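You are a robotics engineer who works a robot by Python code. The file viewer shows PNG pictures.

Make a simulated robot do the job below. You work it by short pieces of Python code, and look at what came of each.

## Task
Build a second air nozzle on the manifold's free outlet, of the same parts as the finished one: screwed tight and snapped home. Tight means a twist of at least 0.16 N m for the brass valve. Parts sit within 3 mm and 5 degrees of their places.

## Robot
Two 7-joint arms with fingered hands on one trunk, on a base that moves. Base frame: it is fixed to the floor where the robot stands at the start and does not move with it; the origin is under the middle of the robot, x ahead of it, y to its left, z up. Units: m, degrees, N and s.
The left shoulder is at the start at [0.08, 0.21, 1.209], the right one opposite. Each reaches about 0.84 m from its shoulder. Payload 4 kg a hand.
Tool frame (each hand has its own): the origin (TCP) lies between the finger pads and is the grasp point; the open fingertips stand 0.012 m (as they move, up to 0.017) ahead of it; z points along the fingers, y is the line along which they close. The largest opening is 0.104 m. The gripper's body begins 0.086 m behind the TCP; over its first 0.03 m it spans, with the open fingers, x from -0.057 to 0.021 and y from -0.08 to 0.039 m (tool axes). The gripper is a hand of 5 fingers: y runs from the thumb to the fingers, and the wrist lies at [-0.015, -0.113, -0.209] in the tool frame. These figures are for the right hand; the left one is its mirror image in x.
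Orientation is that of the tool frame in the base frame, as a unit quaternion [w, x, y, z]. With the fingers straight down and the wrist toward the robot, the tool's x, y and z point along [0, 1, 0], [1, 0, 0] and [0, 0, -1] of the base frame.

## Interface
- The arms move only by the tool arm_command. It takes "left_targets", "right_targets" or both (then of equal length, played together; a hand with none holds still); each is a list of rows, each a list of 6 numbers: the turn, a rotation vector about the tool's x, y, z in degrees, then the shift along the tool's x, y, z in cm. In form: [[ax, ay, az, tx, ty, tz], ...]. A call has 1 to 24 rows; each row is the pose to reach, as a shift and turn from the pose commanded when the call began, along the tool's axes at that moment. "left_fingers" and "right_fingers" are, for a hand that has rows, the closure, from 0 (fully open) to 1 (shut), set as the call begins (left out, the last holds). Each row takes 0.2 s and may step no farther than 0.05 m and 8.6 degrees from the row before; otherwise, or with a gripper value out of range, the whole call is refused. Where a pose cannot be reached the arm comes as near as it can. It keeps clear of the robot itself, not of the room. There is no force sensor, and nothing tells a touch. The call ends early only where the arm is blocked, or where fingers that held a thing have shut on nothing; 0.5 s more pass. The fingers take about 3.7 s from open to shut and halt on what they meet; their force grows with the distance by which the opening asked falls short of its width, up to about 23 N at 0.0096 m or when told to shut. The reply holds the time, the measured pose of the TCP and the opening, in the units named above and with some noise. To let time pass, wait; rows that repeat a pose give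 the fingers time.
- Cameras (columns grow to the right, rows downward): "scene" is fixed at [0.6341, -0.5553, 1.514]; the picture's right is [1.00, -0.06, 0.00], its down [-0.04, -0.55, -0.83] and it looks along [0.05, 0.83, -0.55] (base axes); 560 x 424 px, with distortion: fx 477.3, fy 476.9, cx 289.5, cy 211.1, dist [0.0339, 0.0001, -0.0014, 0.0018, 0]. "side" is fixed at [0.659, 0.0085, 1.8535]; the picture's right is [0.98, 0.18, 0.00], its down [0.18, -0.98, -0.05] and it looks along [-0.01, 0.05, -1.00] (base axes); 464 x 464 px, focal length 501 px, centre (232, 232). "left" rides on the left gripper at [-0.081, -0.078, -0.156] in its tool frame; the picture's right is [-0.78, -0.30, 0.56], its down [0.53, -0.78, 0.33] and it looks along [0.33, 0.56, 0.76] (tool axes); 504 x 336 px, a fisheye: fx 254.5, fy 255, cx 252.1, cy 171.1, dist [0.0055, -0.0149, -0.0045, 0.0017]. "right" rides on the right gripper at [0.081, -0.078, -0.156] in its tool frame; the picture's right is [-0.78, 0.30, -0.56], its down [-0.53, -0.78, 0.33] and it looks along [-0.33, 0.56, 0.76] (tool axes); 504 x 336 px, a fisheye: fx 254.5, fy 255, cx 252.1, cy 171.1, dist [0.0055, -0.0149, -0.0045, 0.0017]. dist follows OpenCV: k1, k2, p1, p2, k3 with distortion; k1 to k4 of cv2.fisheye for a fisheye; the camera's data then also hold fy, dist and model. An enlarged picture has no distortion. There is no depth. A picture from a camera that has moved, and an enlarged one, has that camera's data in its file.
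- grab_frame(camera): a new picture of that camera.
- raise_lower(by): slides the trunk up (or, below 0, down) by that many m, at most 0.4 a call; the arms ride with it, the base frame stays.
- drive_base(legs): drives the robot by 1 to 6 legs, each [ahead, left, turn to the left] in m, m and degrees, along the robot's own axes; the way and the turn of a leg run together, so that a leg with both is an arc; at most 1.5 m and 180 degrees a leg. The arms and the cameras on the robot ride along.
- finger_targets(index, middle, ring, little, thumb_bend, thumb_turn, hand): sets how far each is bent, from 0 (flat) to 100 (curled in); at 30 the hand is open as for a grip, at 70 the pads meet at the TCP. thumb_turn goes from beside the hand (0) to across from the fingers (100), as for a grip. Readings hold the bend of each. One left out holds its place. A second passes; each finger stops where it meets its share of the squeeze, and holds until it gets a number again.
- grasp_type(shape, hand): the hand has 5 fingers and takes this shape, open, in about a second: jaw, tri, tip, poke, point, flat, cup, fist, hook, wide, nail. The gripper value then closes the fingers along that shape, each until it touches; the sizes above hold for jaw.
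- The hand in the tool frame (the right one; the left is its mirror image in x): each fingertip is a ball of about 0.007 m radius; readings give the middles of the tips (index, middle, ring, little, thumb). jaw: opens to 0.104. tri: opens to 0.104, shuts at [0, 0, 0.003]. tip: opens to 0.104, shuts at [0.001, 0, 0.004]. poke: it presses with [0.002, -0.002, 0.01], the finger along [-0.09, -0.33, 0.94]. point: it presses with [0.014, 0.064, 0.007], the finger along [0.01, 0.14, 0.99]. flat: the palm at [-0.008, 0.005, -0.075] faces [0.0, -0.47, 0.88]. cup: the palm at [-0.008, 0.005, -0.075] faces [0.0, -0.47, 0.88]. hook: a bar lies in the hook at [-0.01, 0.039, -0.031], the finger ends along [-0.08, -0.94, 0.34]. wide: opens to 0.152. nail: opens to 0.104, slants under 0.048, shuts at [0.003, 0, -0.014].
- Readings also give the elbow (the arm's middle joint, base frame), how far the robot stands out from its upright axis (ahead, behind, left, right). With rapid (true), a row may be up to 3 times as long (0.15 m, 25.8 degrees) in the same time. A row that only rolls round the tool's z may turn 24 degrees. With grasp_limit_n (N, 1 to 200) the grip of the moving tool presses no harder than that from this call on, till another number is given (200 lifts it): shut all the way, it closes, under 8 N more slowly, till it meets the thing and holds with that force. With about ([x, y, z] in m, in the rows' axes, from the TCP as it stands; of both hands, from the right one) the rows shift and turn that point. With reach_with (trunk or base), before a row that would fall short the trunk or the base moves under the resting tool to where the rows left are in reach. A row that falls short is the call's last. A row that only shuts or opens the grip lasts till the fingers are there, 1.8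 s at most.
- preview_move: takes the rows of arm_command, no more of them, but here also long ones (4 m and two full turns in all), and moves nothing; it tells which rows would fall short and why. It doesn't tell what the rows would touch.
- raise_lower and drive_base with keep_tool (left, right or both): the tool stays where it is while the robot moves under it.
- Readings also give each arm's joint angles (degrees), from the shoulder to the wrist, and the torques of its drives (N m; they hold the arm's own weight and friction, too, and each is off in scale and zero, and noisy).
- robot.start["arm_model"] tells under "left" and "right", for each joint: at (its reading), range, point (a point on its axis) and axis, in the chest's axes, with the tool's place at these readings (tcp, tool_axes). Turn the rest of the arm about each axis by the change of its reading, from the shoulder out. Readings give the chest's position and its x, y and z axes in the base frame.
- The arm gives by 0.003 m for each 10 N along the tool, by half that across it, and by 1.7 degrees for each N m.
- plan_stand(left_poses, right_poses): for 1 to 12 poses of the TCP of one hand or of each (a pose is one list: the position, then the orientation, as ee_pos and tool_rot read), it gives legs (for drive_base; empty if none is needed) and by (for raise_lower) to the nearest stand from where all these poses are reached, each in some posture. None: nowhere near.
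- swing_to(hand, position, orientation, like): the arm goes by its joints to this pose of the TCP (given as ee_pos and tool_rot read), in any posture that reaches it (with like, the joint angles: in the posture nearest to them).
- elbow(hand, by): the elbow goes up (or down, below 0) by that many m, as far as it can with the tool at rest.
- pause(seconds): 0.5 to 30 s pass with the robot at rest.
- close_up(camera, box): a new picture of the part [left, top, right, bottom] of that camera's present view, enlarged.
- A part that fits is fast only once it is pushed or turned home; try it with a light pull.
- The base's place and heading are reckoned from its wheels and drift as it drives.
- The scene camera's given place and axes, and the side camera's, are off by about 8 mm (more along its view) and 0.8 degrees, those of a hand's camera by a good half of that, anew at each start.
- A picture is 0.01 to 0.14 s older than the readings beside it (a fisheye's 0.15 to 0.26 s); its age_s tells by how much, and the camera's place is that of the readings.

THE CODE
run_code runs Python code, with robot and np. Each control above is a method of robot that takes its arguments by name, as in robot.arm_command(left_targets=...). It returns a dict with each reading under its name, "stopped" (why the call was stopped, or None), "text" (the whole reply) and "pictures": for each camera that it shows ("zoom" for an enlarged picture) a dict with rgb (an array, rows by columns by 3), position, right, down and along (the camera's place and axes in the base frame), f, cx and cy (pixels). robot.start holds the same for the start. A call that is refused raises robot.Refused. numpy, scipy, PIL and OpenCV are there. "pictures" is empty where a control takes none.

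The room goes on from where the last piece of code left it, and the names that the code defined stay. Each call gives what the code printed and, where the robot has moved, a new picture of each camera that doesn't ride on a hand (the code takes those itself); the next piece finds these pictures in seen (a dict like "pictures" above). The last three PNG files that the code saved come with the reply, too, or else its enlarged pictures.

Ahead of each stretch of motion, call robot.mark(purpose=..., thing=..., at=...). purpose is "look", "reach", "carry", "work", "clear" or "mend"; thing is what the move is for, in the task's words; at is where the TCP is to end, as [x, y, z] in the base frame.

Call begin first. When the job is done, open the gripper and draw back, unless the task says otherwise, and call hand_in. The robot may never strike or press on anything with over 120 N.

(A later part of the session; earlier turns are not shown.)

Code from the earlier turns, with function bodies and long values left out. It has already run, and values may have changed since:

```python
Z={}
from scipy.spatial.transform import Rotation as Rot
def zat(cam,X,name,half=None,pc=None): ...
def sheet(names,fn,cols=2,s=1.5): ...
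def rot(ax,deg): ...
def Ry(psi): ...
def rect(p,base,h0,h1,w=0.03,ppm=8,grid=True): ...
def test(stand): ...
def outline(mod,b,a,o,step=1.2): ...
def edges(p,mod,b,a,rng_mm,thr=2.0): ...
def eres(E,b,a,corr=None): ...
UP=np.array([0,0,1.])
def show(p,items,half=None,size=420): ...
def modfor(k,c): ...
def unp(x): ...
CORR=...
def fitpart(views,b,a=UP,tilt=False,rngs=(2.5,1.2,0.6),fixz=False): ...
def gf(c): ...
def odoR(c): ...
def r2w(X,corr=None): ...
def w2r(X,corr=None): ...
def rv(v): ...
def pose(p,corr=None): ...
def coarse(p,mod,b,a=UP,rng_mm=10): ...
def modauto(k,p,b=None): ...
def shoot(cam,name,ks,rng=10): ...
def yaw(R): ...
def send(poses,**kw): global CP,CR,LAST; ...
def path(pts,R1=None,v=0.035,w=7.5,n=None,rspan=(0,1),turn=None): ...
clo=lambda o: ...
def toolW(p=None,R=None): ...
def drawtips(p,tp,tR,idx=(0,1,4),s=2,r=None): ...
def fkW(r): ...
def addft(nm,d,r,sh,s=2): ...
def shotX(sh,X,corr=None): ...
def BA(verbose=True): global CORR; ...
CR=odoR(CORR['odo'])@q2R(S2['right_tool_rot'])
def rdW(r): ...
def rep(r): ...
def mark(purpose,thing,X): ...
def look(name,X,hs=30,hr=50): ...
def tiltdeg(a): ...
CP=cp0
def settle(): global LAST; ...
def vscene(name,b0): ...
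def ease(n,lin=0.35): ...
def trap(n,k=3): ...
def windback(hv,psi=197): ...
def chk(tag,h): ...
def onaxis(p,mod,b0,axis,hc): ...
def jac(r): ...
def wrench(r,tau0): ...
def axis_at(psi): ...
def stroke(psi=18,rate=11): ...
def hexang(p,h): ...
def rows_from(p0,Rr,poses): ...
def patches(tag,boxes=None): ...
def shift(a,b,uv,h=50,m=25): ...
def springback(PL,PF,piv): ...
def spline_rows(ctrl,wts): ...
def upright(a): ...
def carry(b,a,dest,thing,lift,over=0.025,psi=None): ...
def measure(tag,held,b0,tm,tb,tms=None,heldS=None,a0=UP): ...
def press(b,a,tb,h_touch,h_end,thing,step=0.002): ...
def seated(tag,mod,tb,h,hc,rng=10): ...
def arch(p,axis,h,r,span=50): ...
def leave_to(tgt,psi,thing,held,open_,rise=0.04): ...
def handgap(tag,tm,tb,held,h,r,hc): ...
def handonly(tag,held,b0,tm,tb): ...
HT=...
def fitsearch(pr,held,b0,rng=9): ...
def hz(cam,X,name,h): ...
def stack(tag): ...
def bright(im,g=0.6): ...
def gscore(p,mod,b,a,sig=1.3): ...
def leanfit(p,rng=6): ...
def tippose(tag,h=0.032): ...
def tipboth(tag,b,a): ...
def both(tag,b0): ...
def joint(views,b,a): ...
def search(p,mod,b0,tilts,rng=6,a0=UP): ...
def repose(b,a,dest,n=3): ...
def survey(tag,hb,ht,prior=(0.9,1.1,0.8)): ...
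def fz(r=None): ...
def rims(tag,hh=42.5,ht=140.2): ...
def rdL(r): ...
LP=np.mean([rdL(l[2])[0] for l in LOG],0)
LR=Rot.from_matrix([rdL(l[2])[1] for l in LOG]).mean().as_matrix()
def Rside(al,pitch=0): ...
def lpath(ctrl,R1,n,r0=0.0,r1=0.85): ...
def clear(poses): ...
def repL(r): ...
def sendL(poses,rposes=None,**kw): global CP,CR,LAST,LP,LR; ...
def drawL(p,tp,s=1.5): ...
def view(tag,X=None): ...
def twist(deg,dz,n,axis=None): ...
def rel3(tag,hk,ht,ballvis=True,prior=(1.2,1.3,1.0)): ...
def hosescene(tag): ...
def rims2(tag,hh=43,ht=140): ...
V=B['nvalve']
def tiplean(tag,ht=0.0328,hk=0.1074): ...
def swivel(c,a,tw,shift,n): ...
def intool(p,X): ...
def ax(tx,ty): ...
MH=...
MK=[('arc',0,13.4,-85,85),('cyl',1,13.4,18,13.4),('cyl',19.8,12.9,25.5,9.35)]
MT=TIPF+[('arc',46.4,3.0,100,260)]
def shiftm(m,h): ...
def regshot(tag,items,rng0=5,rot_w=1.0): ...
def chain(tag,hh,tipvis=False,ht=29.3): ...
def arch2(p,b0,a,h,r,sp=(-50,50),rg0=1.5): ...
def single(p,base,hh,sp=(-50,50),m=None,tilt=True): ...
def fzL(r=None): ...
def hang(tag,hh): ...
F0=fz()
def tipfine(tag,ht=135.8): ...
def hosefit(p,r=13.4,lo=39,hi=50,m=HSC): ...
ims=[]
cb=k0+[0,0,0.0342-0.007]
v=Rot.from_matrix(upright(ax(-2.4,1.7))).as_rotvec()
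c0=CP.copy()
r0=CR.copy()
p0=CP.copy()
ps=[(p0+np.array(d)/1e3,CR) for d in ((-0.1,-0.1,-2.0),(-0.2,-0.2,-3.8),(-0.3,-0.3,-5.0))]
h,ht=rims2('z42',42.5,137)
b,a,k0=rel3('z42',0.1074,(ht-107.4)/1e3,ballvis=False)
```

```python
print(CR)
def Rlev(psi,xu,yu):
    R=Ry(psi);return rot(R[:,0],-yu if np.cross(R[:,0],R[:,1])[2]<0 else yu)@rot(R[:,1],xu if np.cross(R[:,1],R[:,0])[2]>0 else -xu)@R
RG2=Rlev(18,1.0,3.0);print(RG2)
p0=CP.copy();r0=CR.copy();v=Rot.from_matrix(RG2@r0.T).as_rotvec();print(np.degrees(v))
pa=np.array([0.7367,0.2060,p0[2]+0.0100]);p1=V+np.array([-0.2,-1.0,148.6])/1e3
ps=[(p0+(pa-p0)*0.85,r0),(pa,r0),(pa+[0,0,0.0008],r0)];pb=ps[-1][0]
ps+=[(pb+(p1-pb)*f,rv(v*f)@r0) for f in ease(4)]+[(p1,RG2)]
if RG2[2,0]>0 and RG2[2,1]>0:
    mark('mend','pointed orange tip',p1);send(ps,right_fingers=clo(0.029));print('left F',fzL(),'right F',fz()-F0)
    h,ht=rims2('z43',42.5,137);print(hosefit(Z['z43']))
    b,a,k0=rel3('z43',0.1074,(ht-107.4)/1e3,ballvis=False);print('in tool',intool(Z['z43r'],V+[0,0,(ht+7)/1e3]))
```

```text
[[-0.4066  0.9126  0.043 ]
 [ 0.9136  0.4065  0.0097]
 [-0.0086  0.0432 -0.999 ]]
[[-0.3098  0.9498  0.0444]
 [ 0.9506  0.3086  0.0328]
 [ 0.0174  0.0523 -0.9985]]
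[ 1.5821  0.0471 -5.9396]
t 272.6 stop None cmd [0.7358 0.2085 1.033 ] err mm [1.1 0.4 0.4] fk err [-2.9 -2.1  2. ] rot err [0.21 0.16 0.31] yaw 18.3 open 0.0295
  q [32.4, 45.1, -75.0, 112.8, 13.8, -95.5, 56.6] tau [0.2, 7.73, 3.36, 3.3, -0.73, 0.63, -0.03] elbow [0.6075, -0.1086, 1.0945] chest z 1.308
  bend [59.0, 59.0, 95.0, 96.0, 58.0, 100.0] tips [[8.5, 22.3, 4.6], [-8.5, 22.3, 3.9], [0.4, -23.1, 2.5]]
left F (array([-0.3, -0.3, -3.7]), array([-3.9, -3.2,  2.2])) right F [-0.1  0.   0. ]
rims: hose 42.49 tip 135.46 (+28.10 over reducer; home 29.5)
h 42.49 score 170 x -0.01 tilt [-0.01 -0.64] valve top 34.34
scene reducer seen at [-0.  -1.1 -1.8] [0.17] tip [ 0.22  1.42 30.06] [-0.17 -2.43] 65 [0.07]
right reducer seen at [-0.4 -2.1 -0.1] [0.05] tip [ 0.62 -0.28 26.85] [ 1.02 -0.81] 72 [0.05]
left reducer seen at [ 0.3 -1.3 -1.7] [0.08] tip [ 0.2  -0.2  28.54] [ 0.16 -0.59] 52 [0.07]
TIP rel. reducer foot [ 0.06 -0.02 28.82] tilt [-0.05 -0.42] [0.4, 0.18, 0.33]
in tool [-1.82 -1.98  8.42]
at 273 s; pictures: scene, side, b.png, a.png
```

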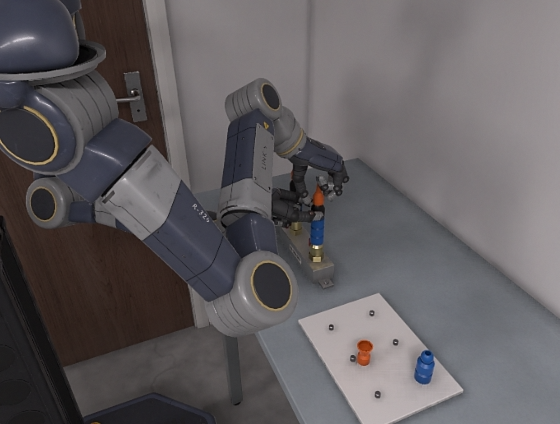

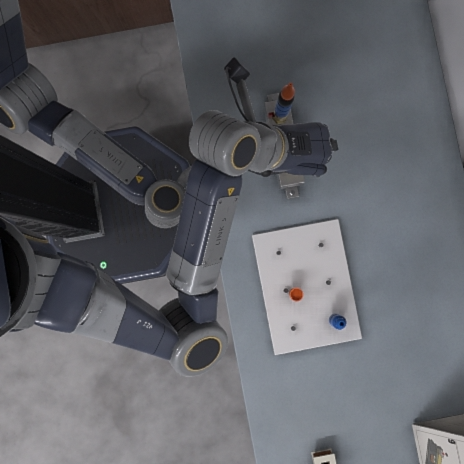

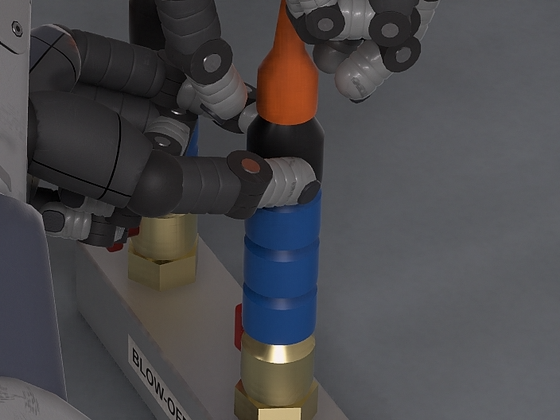

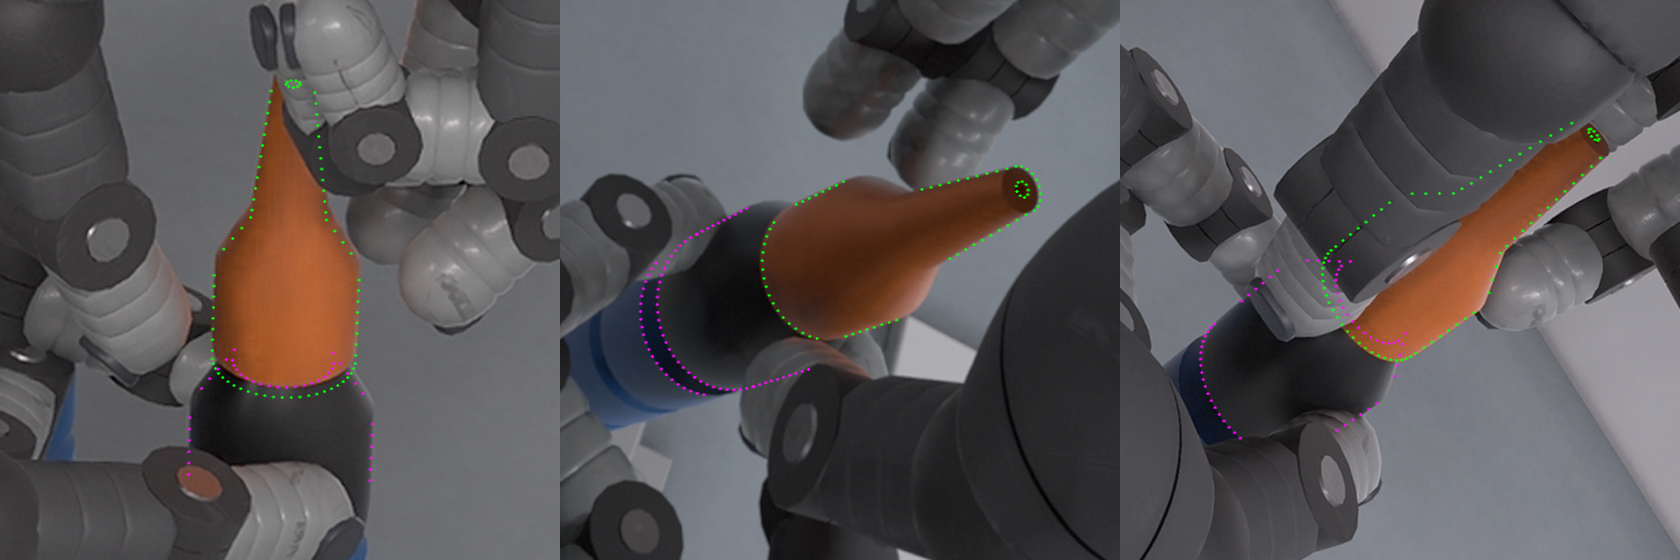

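```python
c0=CP+np.array([0.1,-0.5,0])/1e3;l0=LP.copy();rp=[];lp=[]
for dz,zl in [(0,1.0002)]*5+[(1.5,1.0002),(4.5,1.0004),(8,1.0008),(11,1.0012),(14,1.0016),(16.3,1.0019),(17.5,1.0019),(17.5,1.0019),(15,1.0045),(12,1.0074),(11,1.0084)]:
    rp.append((c0+[0,0,dz/1e3],CR));lp.append((np.r_[l0[:2],zl],LR))
mark('mend','pointed orange tip',rp[-1][0]);sendL(lp,rposes=rp,right_fingers=1.0,grasp_limit_n=20)
def status(tag,hh,ht):
    print('left F',fzL(),'right F',fz()-F0)
    h,t=rims2(tag,hh,ht);print(hosefit(Z[tag],lo=39,hi=54))
    b,a,k0=rel3(tag,(h+64.87)/1e3,(t-h-64.87)/1e3,ballvis=False);print('in tool',intool(Z[tag+'r'],b+0.007*a),'cmd gap',round((CP[2]-LP[2])*1e3,1));return b,a,k0
b,a,k0=status('z44',48,146)
```

```text
L t 277.0 stop None cmd [0.7332 0.2095 1.0084] err mm [-0.5 -0.6 -1.3] rot err [ 0.2   0.45 -0.31] open 0.0188
  q [76.9, -27.5, -122.0, 74.3, -99.0, -71.0, 167.0] tau [0.17, -6.85, -3.08, 5.62, -1.67, -0.16, 0.46] elbow [0.2654, 0.2179, 1.0368] tips [[-0.1, 15.2, 4.1], [8.6, -3.2, -58.6], [26.2, -3.1, -65.0], [36.8, -5.9, -70.4], [0.5, -19.1, 1.5]]
t 277.0 stop None cmd [0.7359 0.208  1.044 ] err mm [-0.9  1.6  1.9] fk err [-3.2 -0.8  3.1] rot err [0.24 0.   0.4 ] yaw 18.4 open 0.0117
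  q [31.6, 47.2, -73.8, 113.5, 15.8, -97.1, 57.2] tau [0.71, 8.7, 3.55, 1.5, -0.82, -0.06, -0.03] elbow [0.616, -0.1086, 1.103] chest z 1.3085
  bend [67.0, 66.0, 100.0, 100.0, 64.0, 100.0] tips [[9.3, 11.2, 3.2], [-10.0, 12.7, 3.4], [-0.9, -13.9, 2.3]]
left F (array([-1.4,  1.2,  2.2]), array([-4.1, -1.9,  1.4])) right F [ 1.8 -1.9 -3.2]
rims: hose 47.8 tip 147.94 (+35.27 over reducer; home 29.5)
h 47.80 score 120 x -0.36 tilt [ 0.66 -0.01] valve top 34.33
scene reducer seen at [0.6 0.2 0.2] [0.13] tip [-0.16 -0.36 35.6 ] [ 4.4 -1.7] 43 [0.08]
right reducer seen at [-0.6 -0.5 -0.5] [0.07] tip [ 0.74 -1.08 35.78] [ 3.46 -3.87] 55 [0.06]
left reducer seen at [ 2.  -2.2 -1.2] [0.08] tip [-0.66 -0.6  36.46] [ 5.95 -3.88] 44 [0.12]
TIP rel. reducer foot [-0.27 -0.77 36.41] tilt [ 4.24 -4.01] [0.15, 0.11, 0.2]
in tool [-1.73 -1.73  7.27] cmd gap 35.6
at 277 s; pictures: scene, side, b.png, a.png
```

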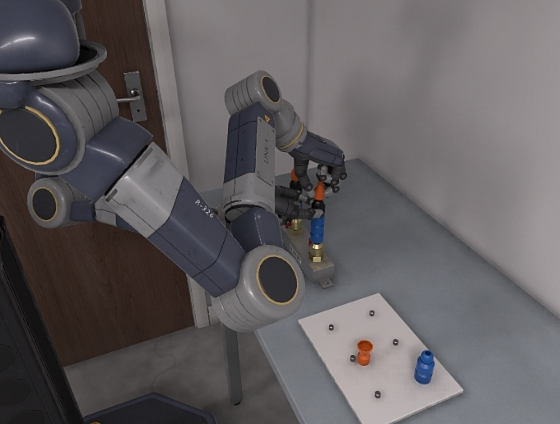

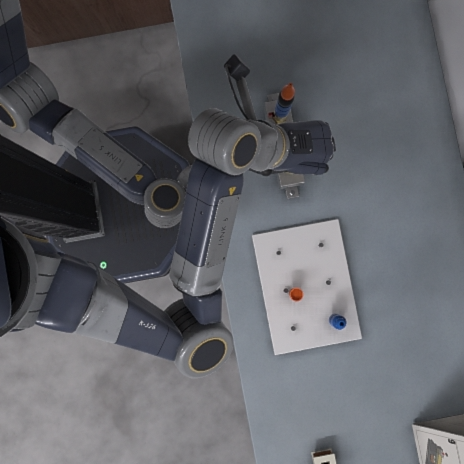

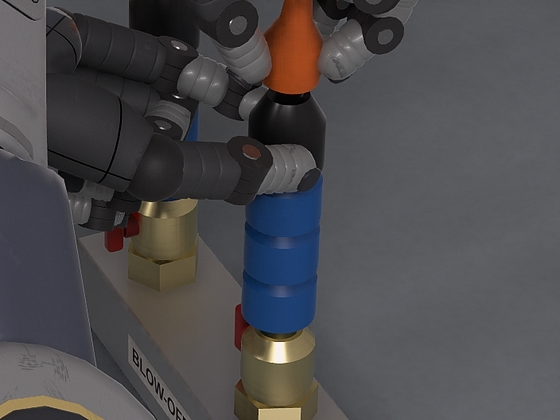

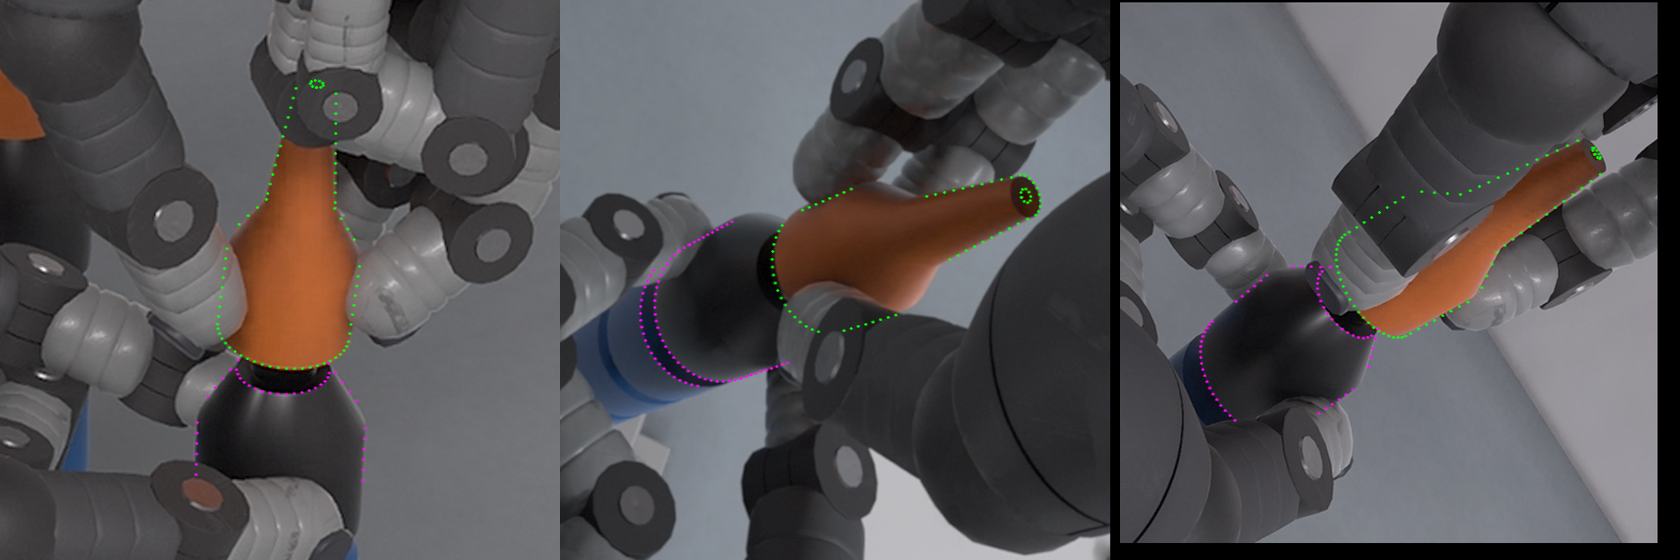

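```python
cb=k0+np.array([0.6,0.2,34.2])/1e3
ps=swivel(cb,ax(3.3,-3.3),0,[-0.0012,0.0009,0.0010],3)
mark('mend','pointed orange tip',ps[-1][0]);send(ps)
b,a,k0=status('z45',48,148)
```

```text
t 277.9 stop None cmd [0.734  0.2096 1.045 ] err mm [-0.  -0.6  2.5] fk err [-3.1 -0.8  3.3] rot err [-0.12  0.43  0.1 ] yaw 18.4 open 0.0116
  q [28.4, 48.7, -75.5, 113.1, 12.3, -100.3, 58.3] tau [0.18, 8.88, 3.35, 2.17, -0.72, -0.12, -0.09] elbow [0.6239, -0.0968, 1.1066] chest z 1.3085
  bend [67.0, 66.0, 100.0, 100.0, 64.0, 100.0] tips [[9.3, 11.2, 3.2], [-10.0, 12.7, 3.4], [-0.1, -13.8, 2.1]]
left F (array([1.5, 1.6, 0.4]), array([-4.6, -1.4,  1.7])) right F [ 0.3 -2.6 -1.3]
rims: hose 48.95 tip 149.68 (+35.86 over reducer; home 29.5)
h 48.95 score 106 x -0.06 tilt [-0.11  0.57] valve top 34.35
scene reducer seen at [-0.2  0.4  0.5] [0.08] tip [-0.19 -0.01 35.19] [ 1.27 -0.87] 45 [0.08]
right reducer seen at [-1.  -2.9 -0.5] [0.06] tip [-0.36  1.5  35.73] [ 1.46 -2.51] 53 [0.07]
left reducer seen at [ 0.3 -1.4 -1.9] [0.07] tip [-0.19 -0.09 36.11] [-1.45 -5.2 ] 53 [0.07]
TIP rel. reducer foot [-0.05  0.8  34.77] tilt [ 2.26 -2.55] [0.3, 0.2, 0.66]
in tool [-2.39 -0.46  8.68] cmd gap 36.6
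at 278 s; pictures: scene, side, b.png, a.png
```

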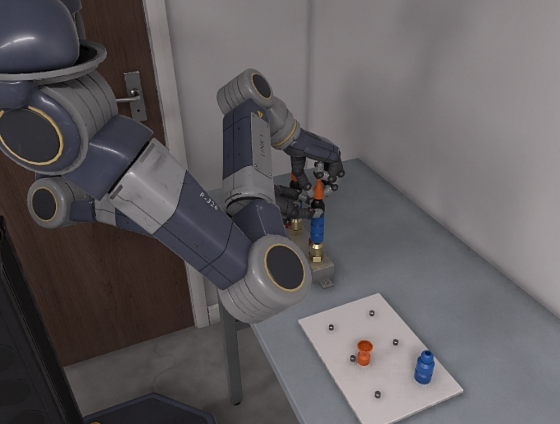

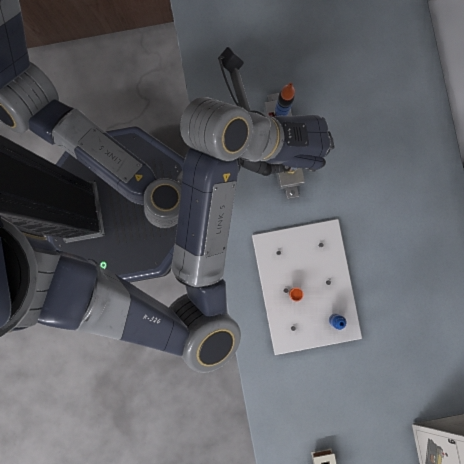

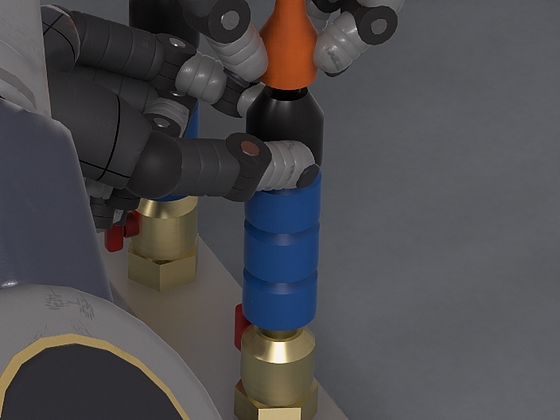

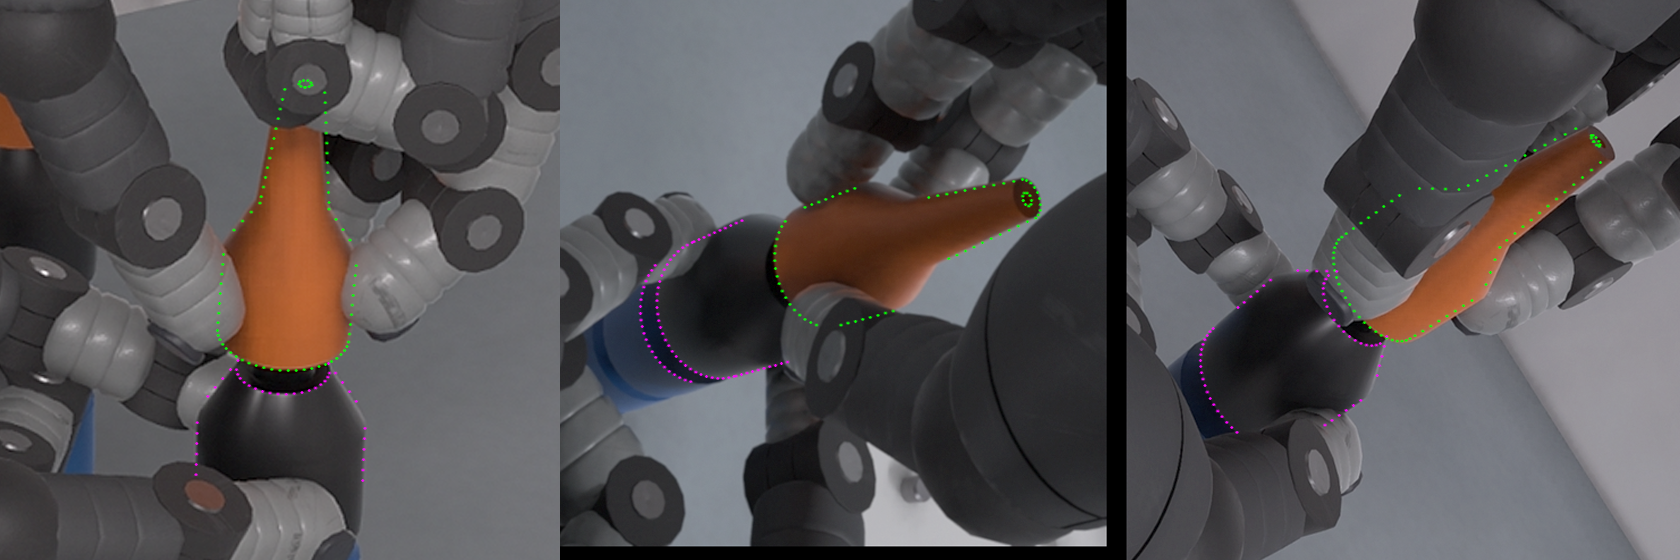

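```python
def squeeze(dl,dr,n,tilt=(0,0),sh=(0,0),drop=0):
    cb=k0+np.array([0,0,34.2-drop])/1e3;v=Rot.from_matrix(upright(ax(*tilt))).as_rotvec();c0=CP.copy();r0=CR.copy();l0=LP.copy();rp=[];lp=[]
    for i in range(n):
        f=(i+1)/n;g=min(1,(i+1)/min(n,3));D=rv(v*g)
        rp.append((cb+D@(c0-cb)+np.array([sh[0]*f,sh[1]*g,-dr*f])/1e3,D@r0));lp.append((l0+[0,0,dl*f/1e3],LR))
    mark('work','pointed orange tip',rp[-1][0]);sendL(lp,rposes=rp)
squeeze(5.5,9.5,6,(1.2,-2.2),(-0.5,0.9))
b,a,k0=status('z46',47.5,144.5)
```

```text
L t 279.4 stop None cmd [0.7332 0.2095 1.0139] err mm [ 0.2 -0.3 -1.5] rot err [ 0.13  0.45 -0.22] open 0.0188
  q [76.8, -27.7, -121.8, 74.8, -98.8, -71.1, 166.3] tau [-0.15, -8.2, -5.25, 9.69, -3.5, 0.4, 0.68] elbow [0.2604, 0.217, 1.037] tips [[0.7, 16.0, 4.7], [8.6, -3.2, -58.6], [26.2, -3.1, -65.0], [36.8, -5.9, -70.4], [1.4, -18.4, 2.2]]
t 279.4 stop None cmd [0.7332 0.211  1.0355] err mm [0.1 0.5 5.8] fk err [-1.7 -1.5  7.1] rot err [ 0.07 -0.18  0.05] yaw 18.6 open 0.0125
  q [27.1, 48.8, -77.2, 112.1, 9.8, -101.1, 58.8] tau [-0.15, 5.43, 1.45, -0.2, 0.5, -0.39, -0.06] elbow [0.628, -0.0918, 1.1062] chest z 1.3085
  bend [68.0, 66.0, 100.0, 100.0, 64.0, 100.0] tips [[8.8, 11.8, 3.5], [-8.2, 13.3, 2.5], [-1.6, -15.5, 2.0]]
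left F (array([-0. ,  0.8, 11.4]), array([-4.3, -1. , -2. ])) right F [  1.1  -1.  -12. ]
rims: hose 49.02 tip 147.13 (+33.24 over reducer; home 29.5)
h 49.02 score 101 x -0.81 tilt [0.56 0.12] valve top 34.35
scene reducer seen at [0.1 0.3 0.2] [0.13] tip [-0.12 -2.1  33.57] [-3.63  4.49] 40 [0.1]
right reducer seen at [-1.1 -0.9 -0.8] [0.06] tip [ 0.12  0.05 32.86] [-4.43  4.96] 55 [0.06]
left reducer seen at [ 0.6 -1.1 -1.4] [0.08] tip [ 0.49 -0.48 33.01] [-4.3   5.29] 48 [0.09]
TIP rel. reducer foot [ 0.39 -0.36 32.55] tilt [-4.05  5.16] [0.18, 0.1, 0.24]
in tool [-2.54 -1.28  5.67] cmd gap 21.6
at 279 s; pictures: scene, side, b.png, a.png
```

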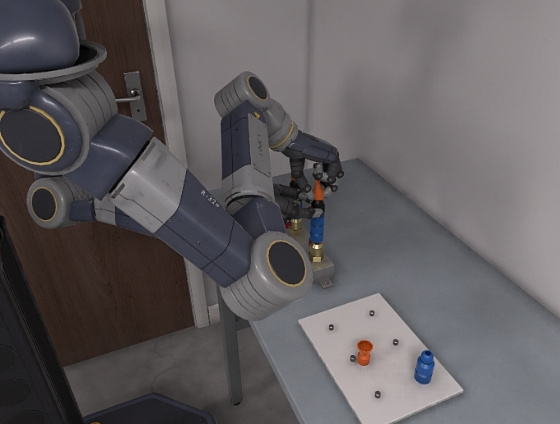

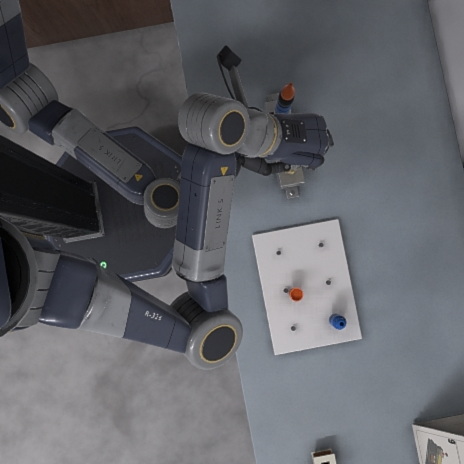

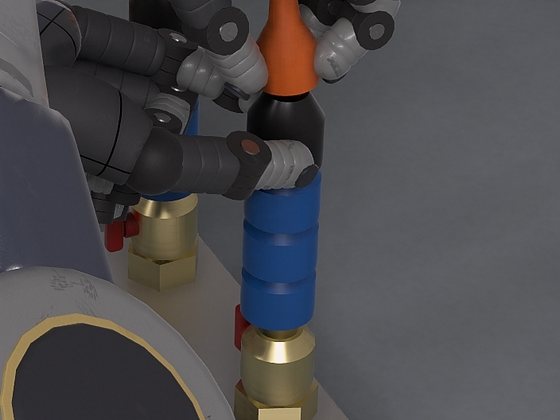

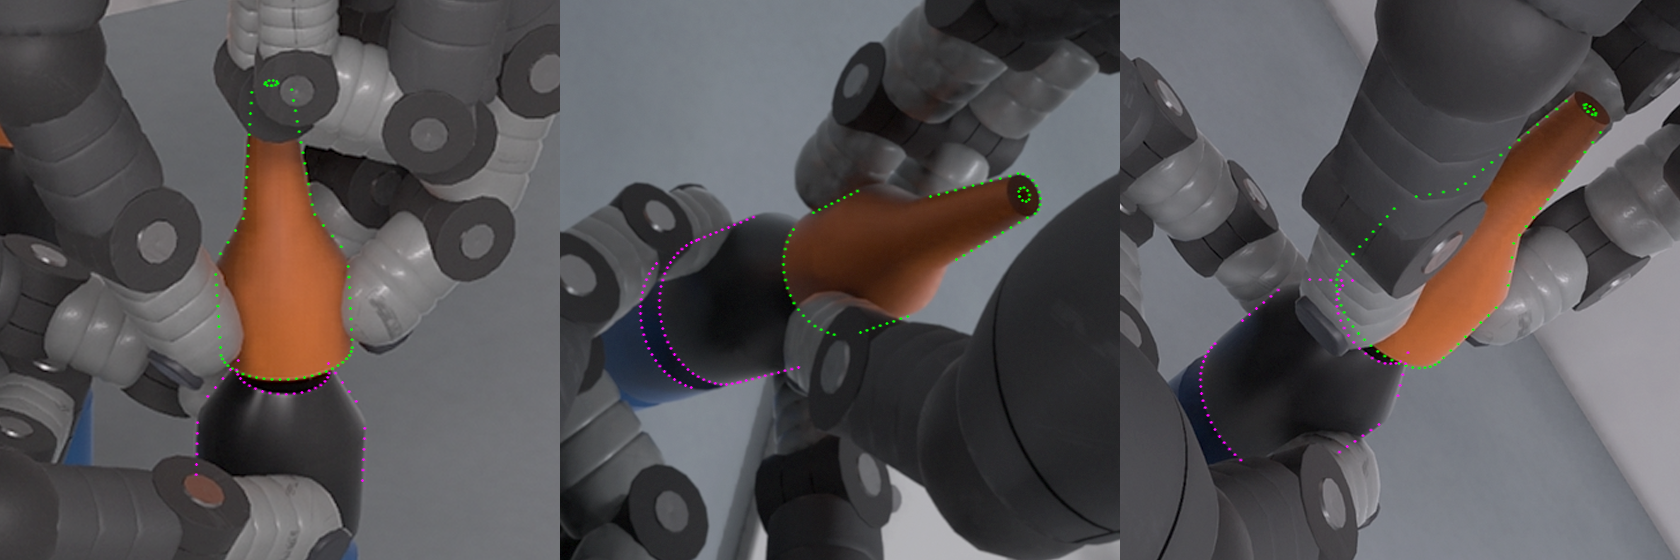

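```python
squeeze(0,0.3,3,(-4.3,4.7),(-0.3,0.5),drop=5)
b,a,k0=status('z47',49,145.5)
```

```text
L t 280.3 stop None cmd [0.7332 0.2095 1.0139] err mm [-0.7 -0.2 -2.3] rot err [ 0.14  0.29 -0.22] open 0.0188
  q [76.7, -27.7, -121.8, 75.0, -98.9, -71.1, 166.3] tau [0.26, -8.28, -5.01, 7.95, -3.16, 0.52, 0.54] elbow [0.2604, 0.2148, 1.0375] tips [[0.7, 16.0, 4.7], [8.6, -3.2, -58.6], [26.2, -3.1, -65.0], [36.8, -5.9, -70.4], [0.5, -19.3, 2.7]]
t 280.3 stop None cmd [0.7335 0.2108 1.0354] err mm [ 1.9 -0.1  5.3] fk err [-1.8 -1.5  6.1] rot err [ 0.05 -0.19 -0.09] yaw 18.0 open 0.0125
  q [30.2, 46.7, -74.3, 112.6, 13.9, -97.8, 57.7] tau [0.14, 5.56, 1.64, 0.77, 0.33, -0.19, -0.03] elbow [0.6167, -0.0995, 1.0985] chest z 1.3085
  bend [67.0, 66.0, 100.0, 100.0, 64.0, 100.0] tips [[8.8, 11.8, 3.5], [-8.2, 13.3, 2.5], [-1.6, -15.5, 2.0]]
left F (array([1. , 0.4, 9. ]), array([-4.6, -1.2, -0.3])) right F [-0.1 -0.1 -9.7]
rims: hose 50.49 tip 145.31 (+29.95 over reducer; home 29.5)
h 50.49 score 110 x -0.22 tilt [0.04 0.91] valve top 34.35
scene reducer seen at [-0.3 -0.2 -0.5] [0.14] tip [-0.21 -0.27 30.28] [0.38 3.34] 46 [0.11]
right reducer seen at [-0.7 -0.5 -0.7] [0.06] tip [ 0.22  0.3  30.02] [-0.26  0.93] 57 [0.06]
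left reducer seen at [-1.  -1.2 -3.3] [0.22] tip [ 1.42  1.11 32.79] [-2.87  1.17] 49 [0.07]
TIP rel. reducer foot [ 0.07  0.39 30.68] tilt [-0.61  1.29] [0.34, 0.15, 0.9]
in tool [-2.42 -1.2   5.82] cmd gap 21.5
at 280 s; pictures: scene, side, b.png, a.png
```

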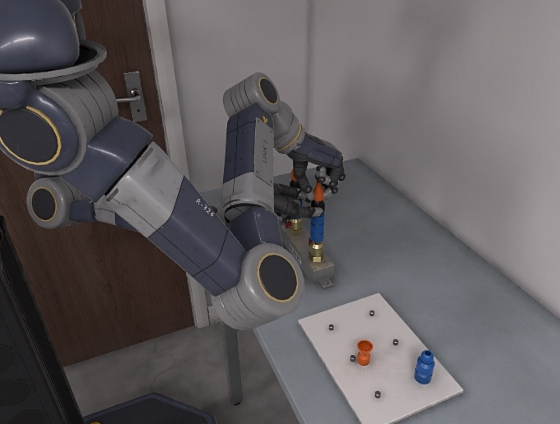

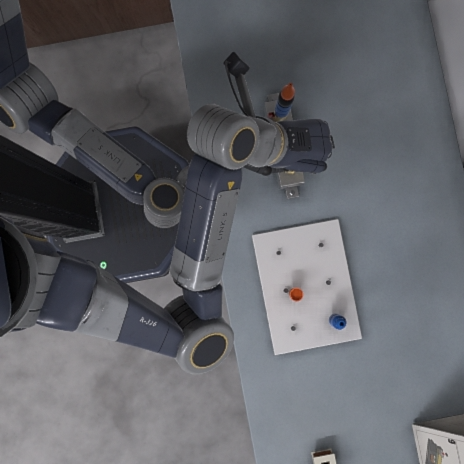

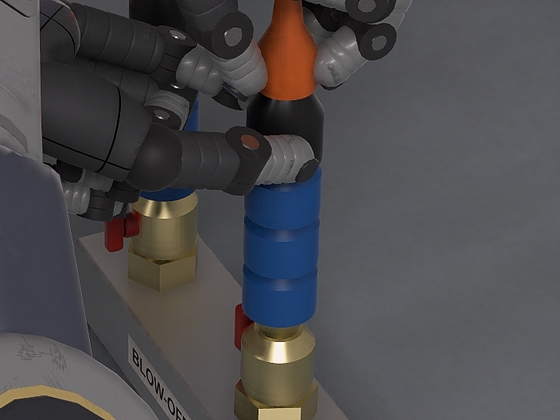

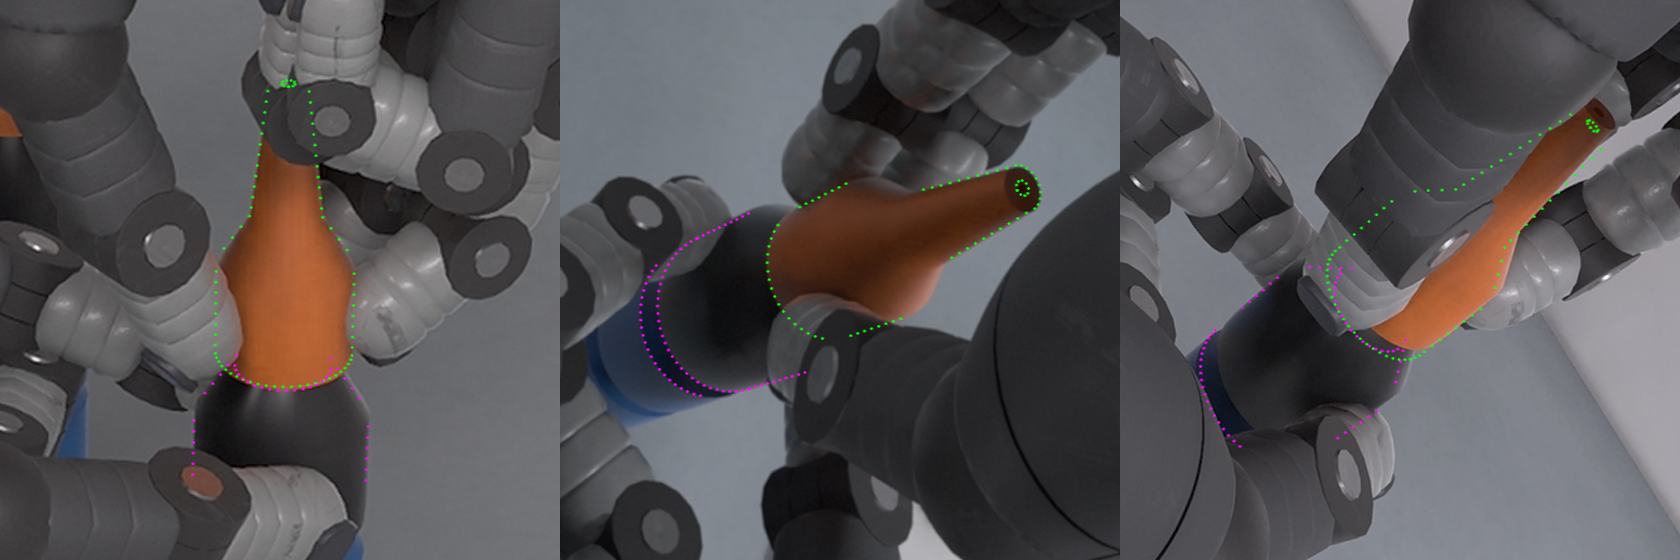

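```python
settle();print('left F',fzL(),'right F',fz()-F0)
MS2=MH+shiftm(MK[:2],64.87)
def relfine(tag,hh,ht=29.5):
    b0=V+[0,0,hh/1e3]
    sA,_=zat('scene',b0+[0,0,0.058],tag+'sA',34);rB=hz('right',b0+[0,0,0.095],tag+'rB',66);lB=hz('left',b0+[0,0,0.095],tag+'lB',70)
    vs=[];vt=[]
    for p in(sA,rB,lB):
        m=MS2+(shiftm([('cyl',19.8,12.9,24.5,9.97,(1,))],64.87) if p is lB else [])
        n,b1,a1,e1=search(p,m,b0,(-1,0,1),3.5)
        n2,b2,a2,e2=search(p,MT if p is not rB else HT,b1+a1*(64.87+ht)/1e3,(-1.5,0,1.5),1.6,a1)
        sp={'scene':(-40,50),'right':(-70,10),'left':(0,80)}[p['cam']]
        hk=64.87 if p is sA else arch2(p,b1,a1,64.87,13.4);hf=arch2(p,b1,a1,64.87+ht,10.45,sp)
        d=b2-b1;print(p['cam'],'stack',((b1-V)*1e3).round(1),tiltdeg(a1),n,'| tip tilt',tiltdeg(a2),n2,'along %.2f'%(d@a1*1e3-64.87),'side',((d-a1*(d@a1))*1e3).round(2)[:2],'| rims: reducer %.2f tip +%.2f'%(hk,hf-hk))
        vs.append(show(p,[(m,b1,a1),(shiftm(MT,64.87+29.45),b1,a1)],size=620,half=225))
    sheet([bright(i,.75) for i in vs],'a.png',3,1)
relfine('z48',50.5)
```

```text
t 280.8 stop None cmd [0.7335 0.2108 1.0354] err mm [ 2.  -0.   5.2] fk err [-1.8 -1.5  6.1] rot err [ 0.05 -0.19 -0.09] yaw 18.0 open 0.0122
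  q [30.2, 46.7, -74.3, 112.6, 13.9, -97.8, 57.6] tau [-0.29, 5.79, 1.55, 0.6, 0.34, -0.12, -0.04] elbow [0.6167, -0.0995, 1.0985] chest z 1.3085
  bend [67.0, 66.0, 100.0, 100.0, 64.0, 100.0] tips [[8.8, 11.8, 3.5], [-8.2, 13.3, 2.5], [-1.6, -15.5, 2.0]]
left F (array([1. , 0. , 8.3]), array([-4.5, -1.1, -0.3])) right F [  0.1   0.4 -10. ]
scene stack [-0.2 -1.  50.7] [0.02 1.23] 187 | tip tilt [-0.16  2.86] 43 along 28.83 side [-0.07 -0.2 ] | rims: reducer 64.87 tip +28.90
right stack [-0.6 -2.4 50.7] [0.15 1.13] 117 | tip tilt [-0.3   1.39] 56 along 29.05 side [-0.13  0.3 ] | rims: reducer 64.79 tip +28.54
left stack [ 0.4 -1.6 51.2] [-0.29  1.13] 62 | tip tilt [-2.17  0.26] 55 along 28.78 side [-0.06 -0.15] | rims: reducer 64.77 tip +28.52
at 281 s; pictures: scene, side, a.png
```

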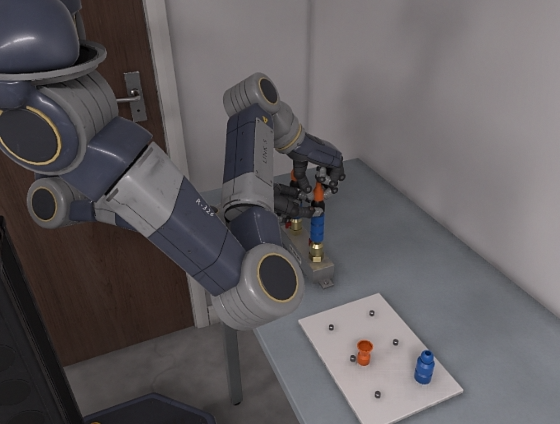

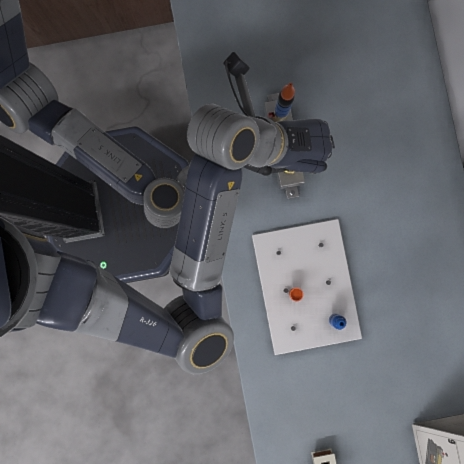

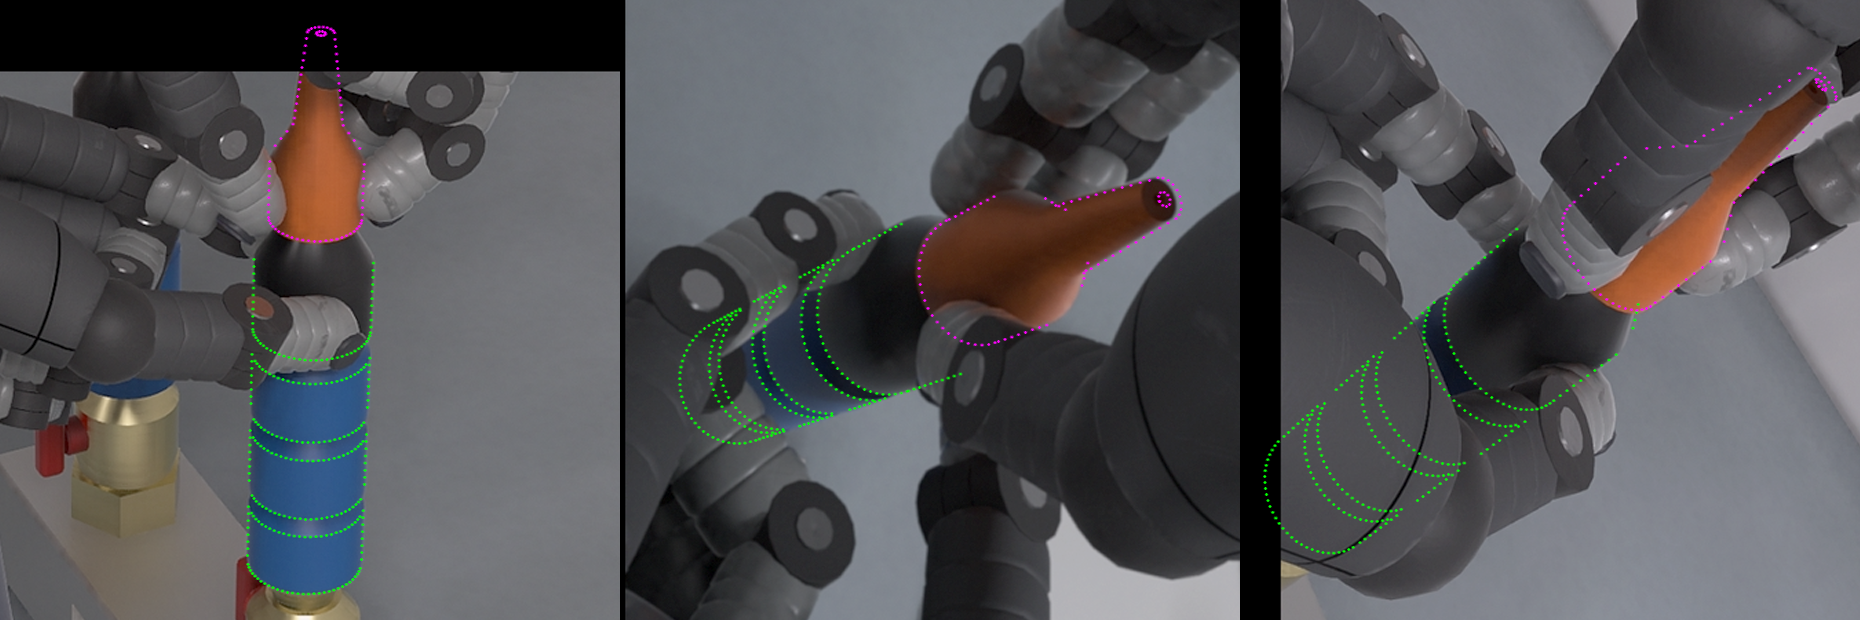

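```python
c0=CP.copy();l0=LP.copy();rp=[];lp=[]
for f,zl in ((.2,1.0115),(.5,1.0080),(.8,1.0045),(1,1.0015),(1,0.9988),(1,0.9965),(1,0.9950)):
    rp.append((c0+np.array([0.7,-0.3,-1.2])*f/1e3,CR));lp.append((np.r_[l0[:2]+np.array([0.1,-0.3])*f/1e3,zl],LR))
mark('work','blue hose',lp[-1][0]);sendL(lp,rposes=rp);print('left F',fzL(),'right F',fz()-F0)
h,t=rims2('z49',42.5,137);print(hosefit(Z['z49']));relfine('z49',42.5)
```

```text
L t 282.5 stop None cmd [0.7333 0.2092 0.995 ] err mm [-2.4 -0.2  3.2] rot err [ 0.5  -0.11 -0.1 ] open 0.0191
  q [76.9, -26.9, -121.7, 72.5, -99.9, -71.0, 169.6] tau [-0.27, -4.73, -1.91, 0.79, 0.7, 0.46, 0.08] elbow [0.2616, 0.2171, 1.0365] tips [[-0.5, 16.5, 3.8], [8.6, -3.2, -58.6], [26.2, -3.1, -65.0], [36.8, -5.9, -70.4], [-3.4, -18.9, 3.0]]
t 282.5 stop None cmd [0.7342 0.2105 1.0342] err mm [-0.4 -0.1 -0.2] fk err [-2.7 -0.8  0.7] rot err [-0.23  0.02 -0.09] yaw 18.0 open 0.0118
  q [30.9, 45.9, -75.2, 112.3, 13.5, -96.9, 57.5] tau [-0.33, 9.14, 4.38, 4.53, -1.0, 0.84, 0.08] elbow [0.6137, -0.1048, 1.0974] chest z 1.3084
  bend [67.0, 66.0, 100.0, 100.0, 64.0, 100.0] tips [[8.8, 11.8, 3.5], [-8.2, 13.3, 2.5], [-0.3, -15.2, 2.4]]
left F (array([ 1.7, -0.8, -9.3]), array([-4.6,  0.2,  4.8])) right F [-1.2 -0.3  5. ]
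rims: hose 43.11 tip 137.56 (+29.58 over reducer; home 29.5)
h 43.11 score 168 x 0.28 tilt [-0.94  0.63] valve top 34.32
scene stack [ 0.3 -0.  42.8] [-0.91  0.8 ] 182 | tip tilt [-1.19  1.38] 48 along 29.17 side [-0.05 -0.21] | rims: reducer 64.87 tip +29.08
right stack [-0.6 -1.5 40.8] [-0.49  1.18] 108 | tip tilt [-0.61  0.7 ] 57 along 29.29 side [-0.31  0.04] | rims: reducer 64.78 tip +28.95
left stack [ 0.3 -1.9 41.1] [-0.47  1.12] 68 | tip tilt [-2.1   0.87] 50 along 29.27 side [-0.34 -0.47] | rims: reducer 64.85 tip +28.61
at 283 s; pictures: scene, side, b.png, a.png
```

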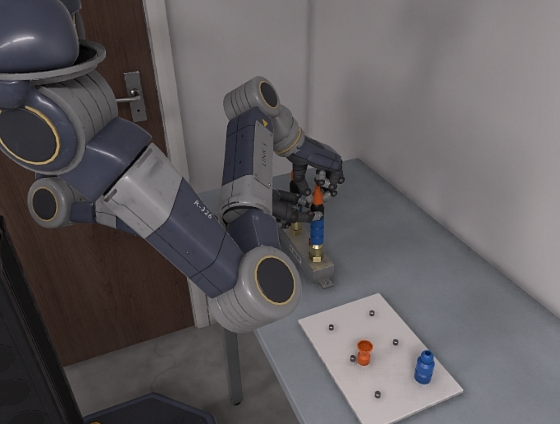

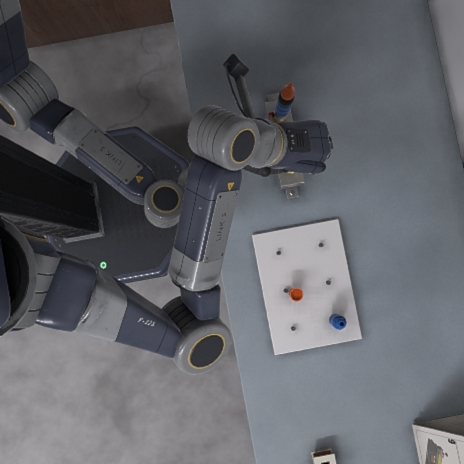

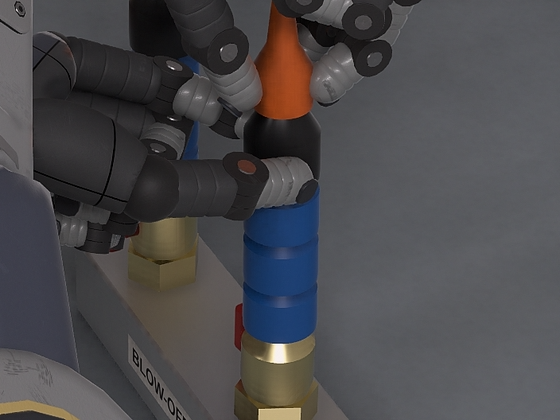

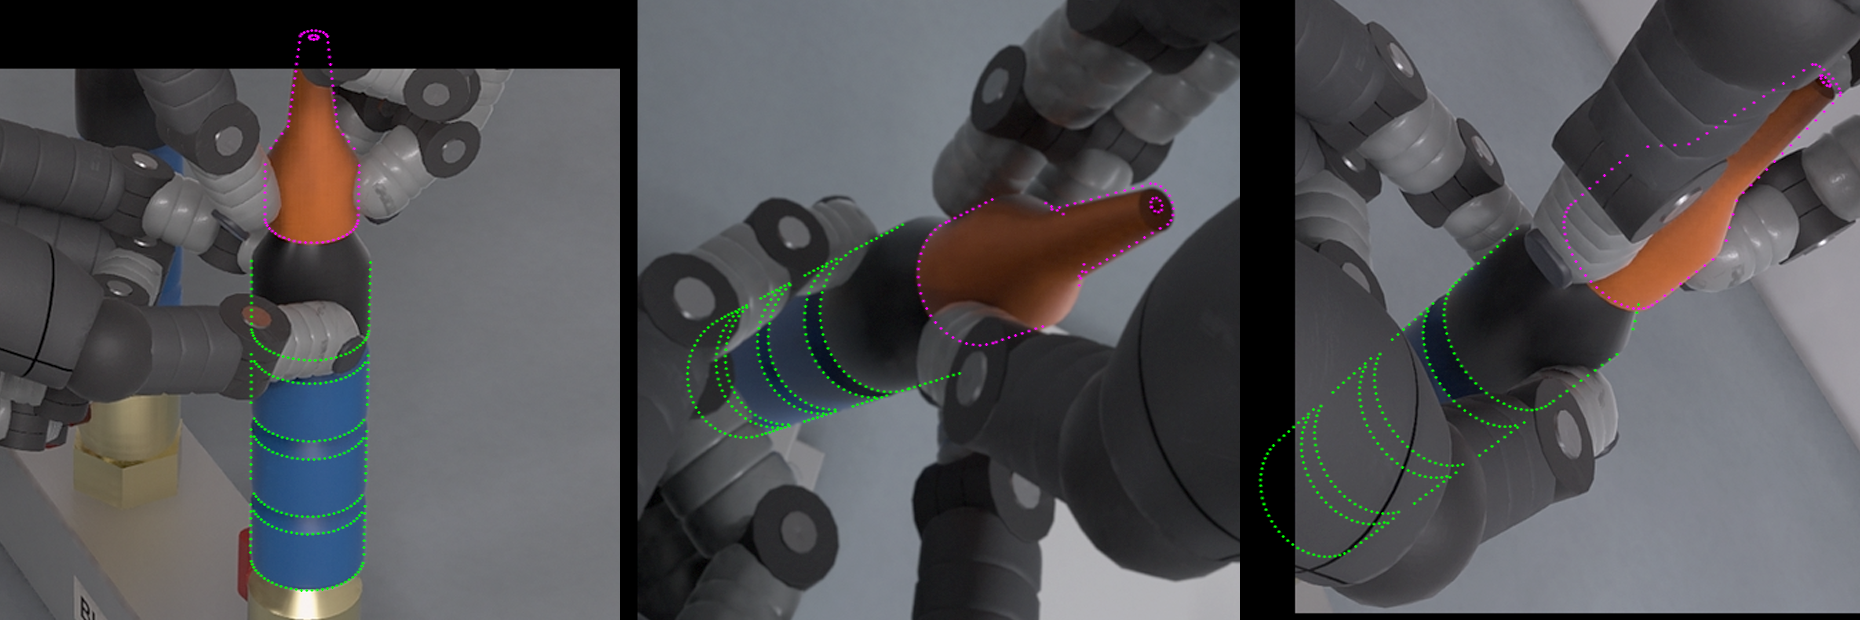

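```python
c0=CP.copy();l0=LP.copy();rp=[];lp=[]
for x,y,dz,f,zl in ((0.7345,0.2100,1.8,.6,0.9968),(0.7344,0.2096,3.8,1,0.9988),(0.7341,0.2096,6,1,1.0000),(0.7338,0.2096,8.2,1,1.0004),(0.7336,0.2096,10.2,1,1.0004),(0.7334,0.2096,11.6,1,1.0004)):
    rp.append((np.array([x,y,c0[2]-dz/1e3]),CR));lp.append((np.r_[l0[:2]+(np.array([0.7335,0.2088])-l0[:2])*f,zl],LR))
mark('work','pointed orange tip',rp[-1][0]);sendL(lp,rposes=rp);print('left F',fzL(),'right F',fz()-F0)
h,t=rims2('z50',42.5,137);print(hosefit(Z['z50']));relfine('z50',42.5,28.5)
```

```text
L t 284.1 stop None cmd [0.7335 0.2088 1.0004] err mm [-0.7 -0.1 -0.4] rot err [ 0.3   0.3  -0.24] open 0.0191
  q [77.1, -27.4, -121.6, 72.8, -99.5, -70.7, 168.7] tau [-0.06, -5.83, -2.43, 4.87, -0.99, 0.0, 0.29] elbow [0.2637, 0.2188, 1.0401] tips [[-0.5, 16.5, 3.8], [8.6, -3.2, -58.6], [26.2, -3.1, -65.0], [36.8, -5.9, -70.4], [-2.7, -19.4, 1.6]]
t 284.1 stop None cmd [0.7334 0.2096 1.0226] err mm [2.3 0.8 7.8] fk err [-2.1 -1.   8.3] rot err [ 0.17 -0.41 -0.09] yaw 18.0 open 0.0125
  q [31.7, 44.9, -76.1, 112.2, 12.2, -95.6, 57.4] tau [0.13, 4.82, 0.78, 0.28, 0.5, -0.65, -0.07] elbow [0.6099, -0.1053, 1.0944] chest z 1.3087
  bend [70.0, 67.0, 100.0, 100.0, 64.0, 100.0] tips [[10.1, 7.8, 3.3], [-10.3, 13.2, 3.2], [2.4, -13.7, 2.0]]
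left F (array([ 0. ,  1.1, -1. ]), array([-4.8, -1.7,  1.4])) right F [ -0.8  -1.2 -11.6]
rims: hose 42.49 tip 135.69 (+28.33 over reducer; home 29.5)
h 42.49 score 170 x -0.03 tilt [-0.16 -0.51] valve top 34.33
scene stack [-0.  -0.1 42.4] [-0.13 -0.25] 177 | tip tilt [-0.35  0.05] 41 along 28.50 side [0.15 0.37] | rims: reducer 64.87 tip +28.80
right stack [-1.2 -0.9 40.9] [ 0.47 -0.32] 120 | tip tilt [0.49 0.51] 49 along 28.35 side [-0.32  0.02] | rims: reducer 64.74 tip +28.00
left stack [-0.5 -1.6 42.3] [-0.38 -0.29] 71 | tip tilt [-1.31 -0.48] 66 along 28.26 side [0.18 0.08] | rims: reducer 64.86 tip +28.42
at 284 s; pictures: scene, side, b.png, a.png
```

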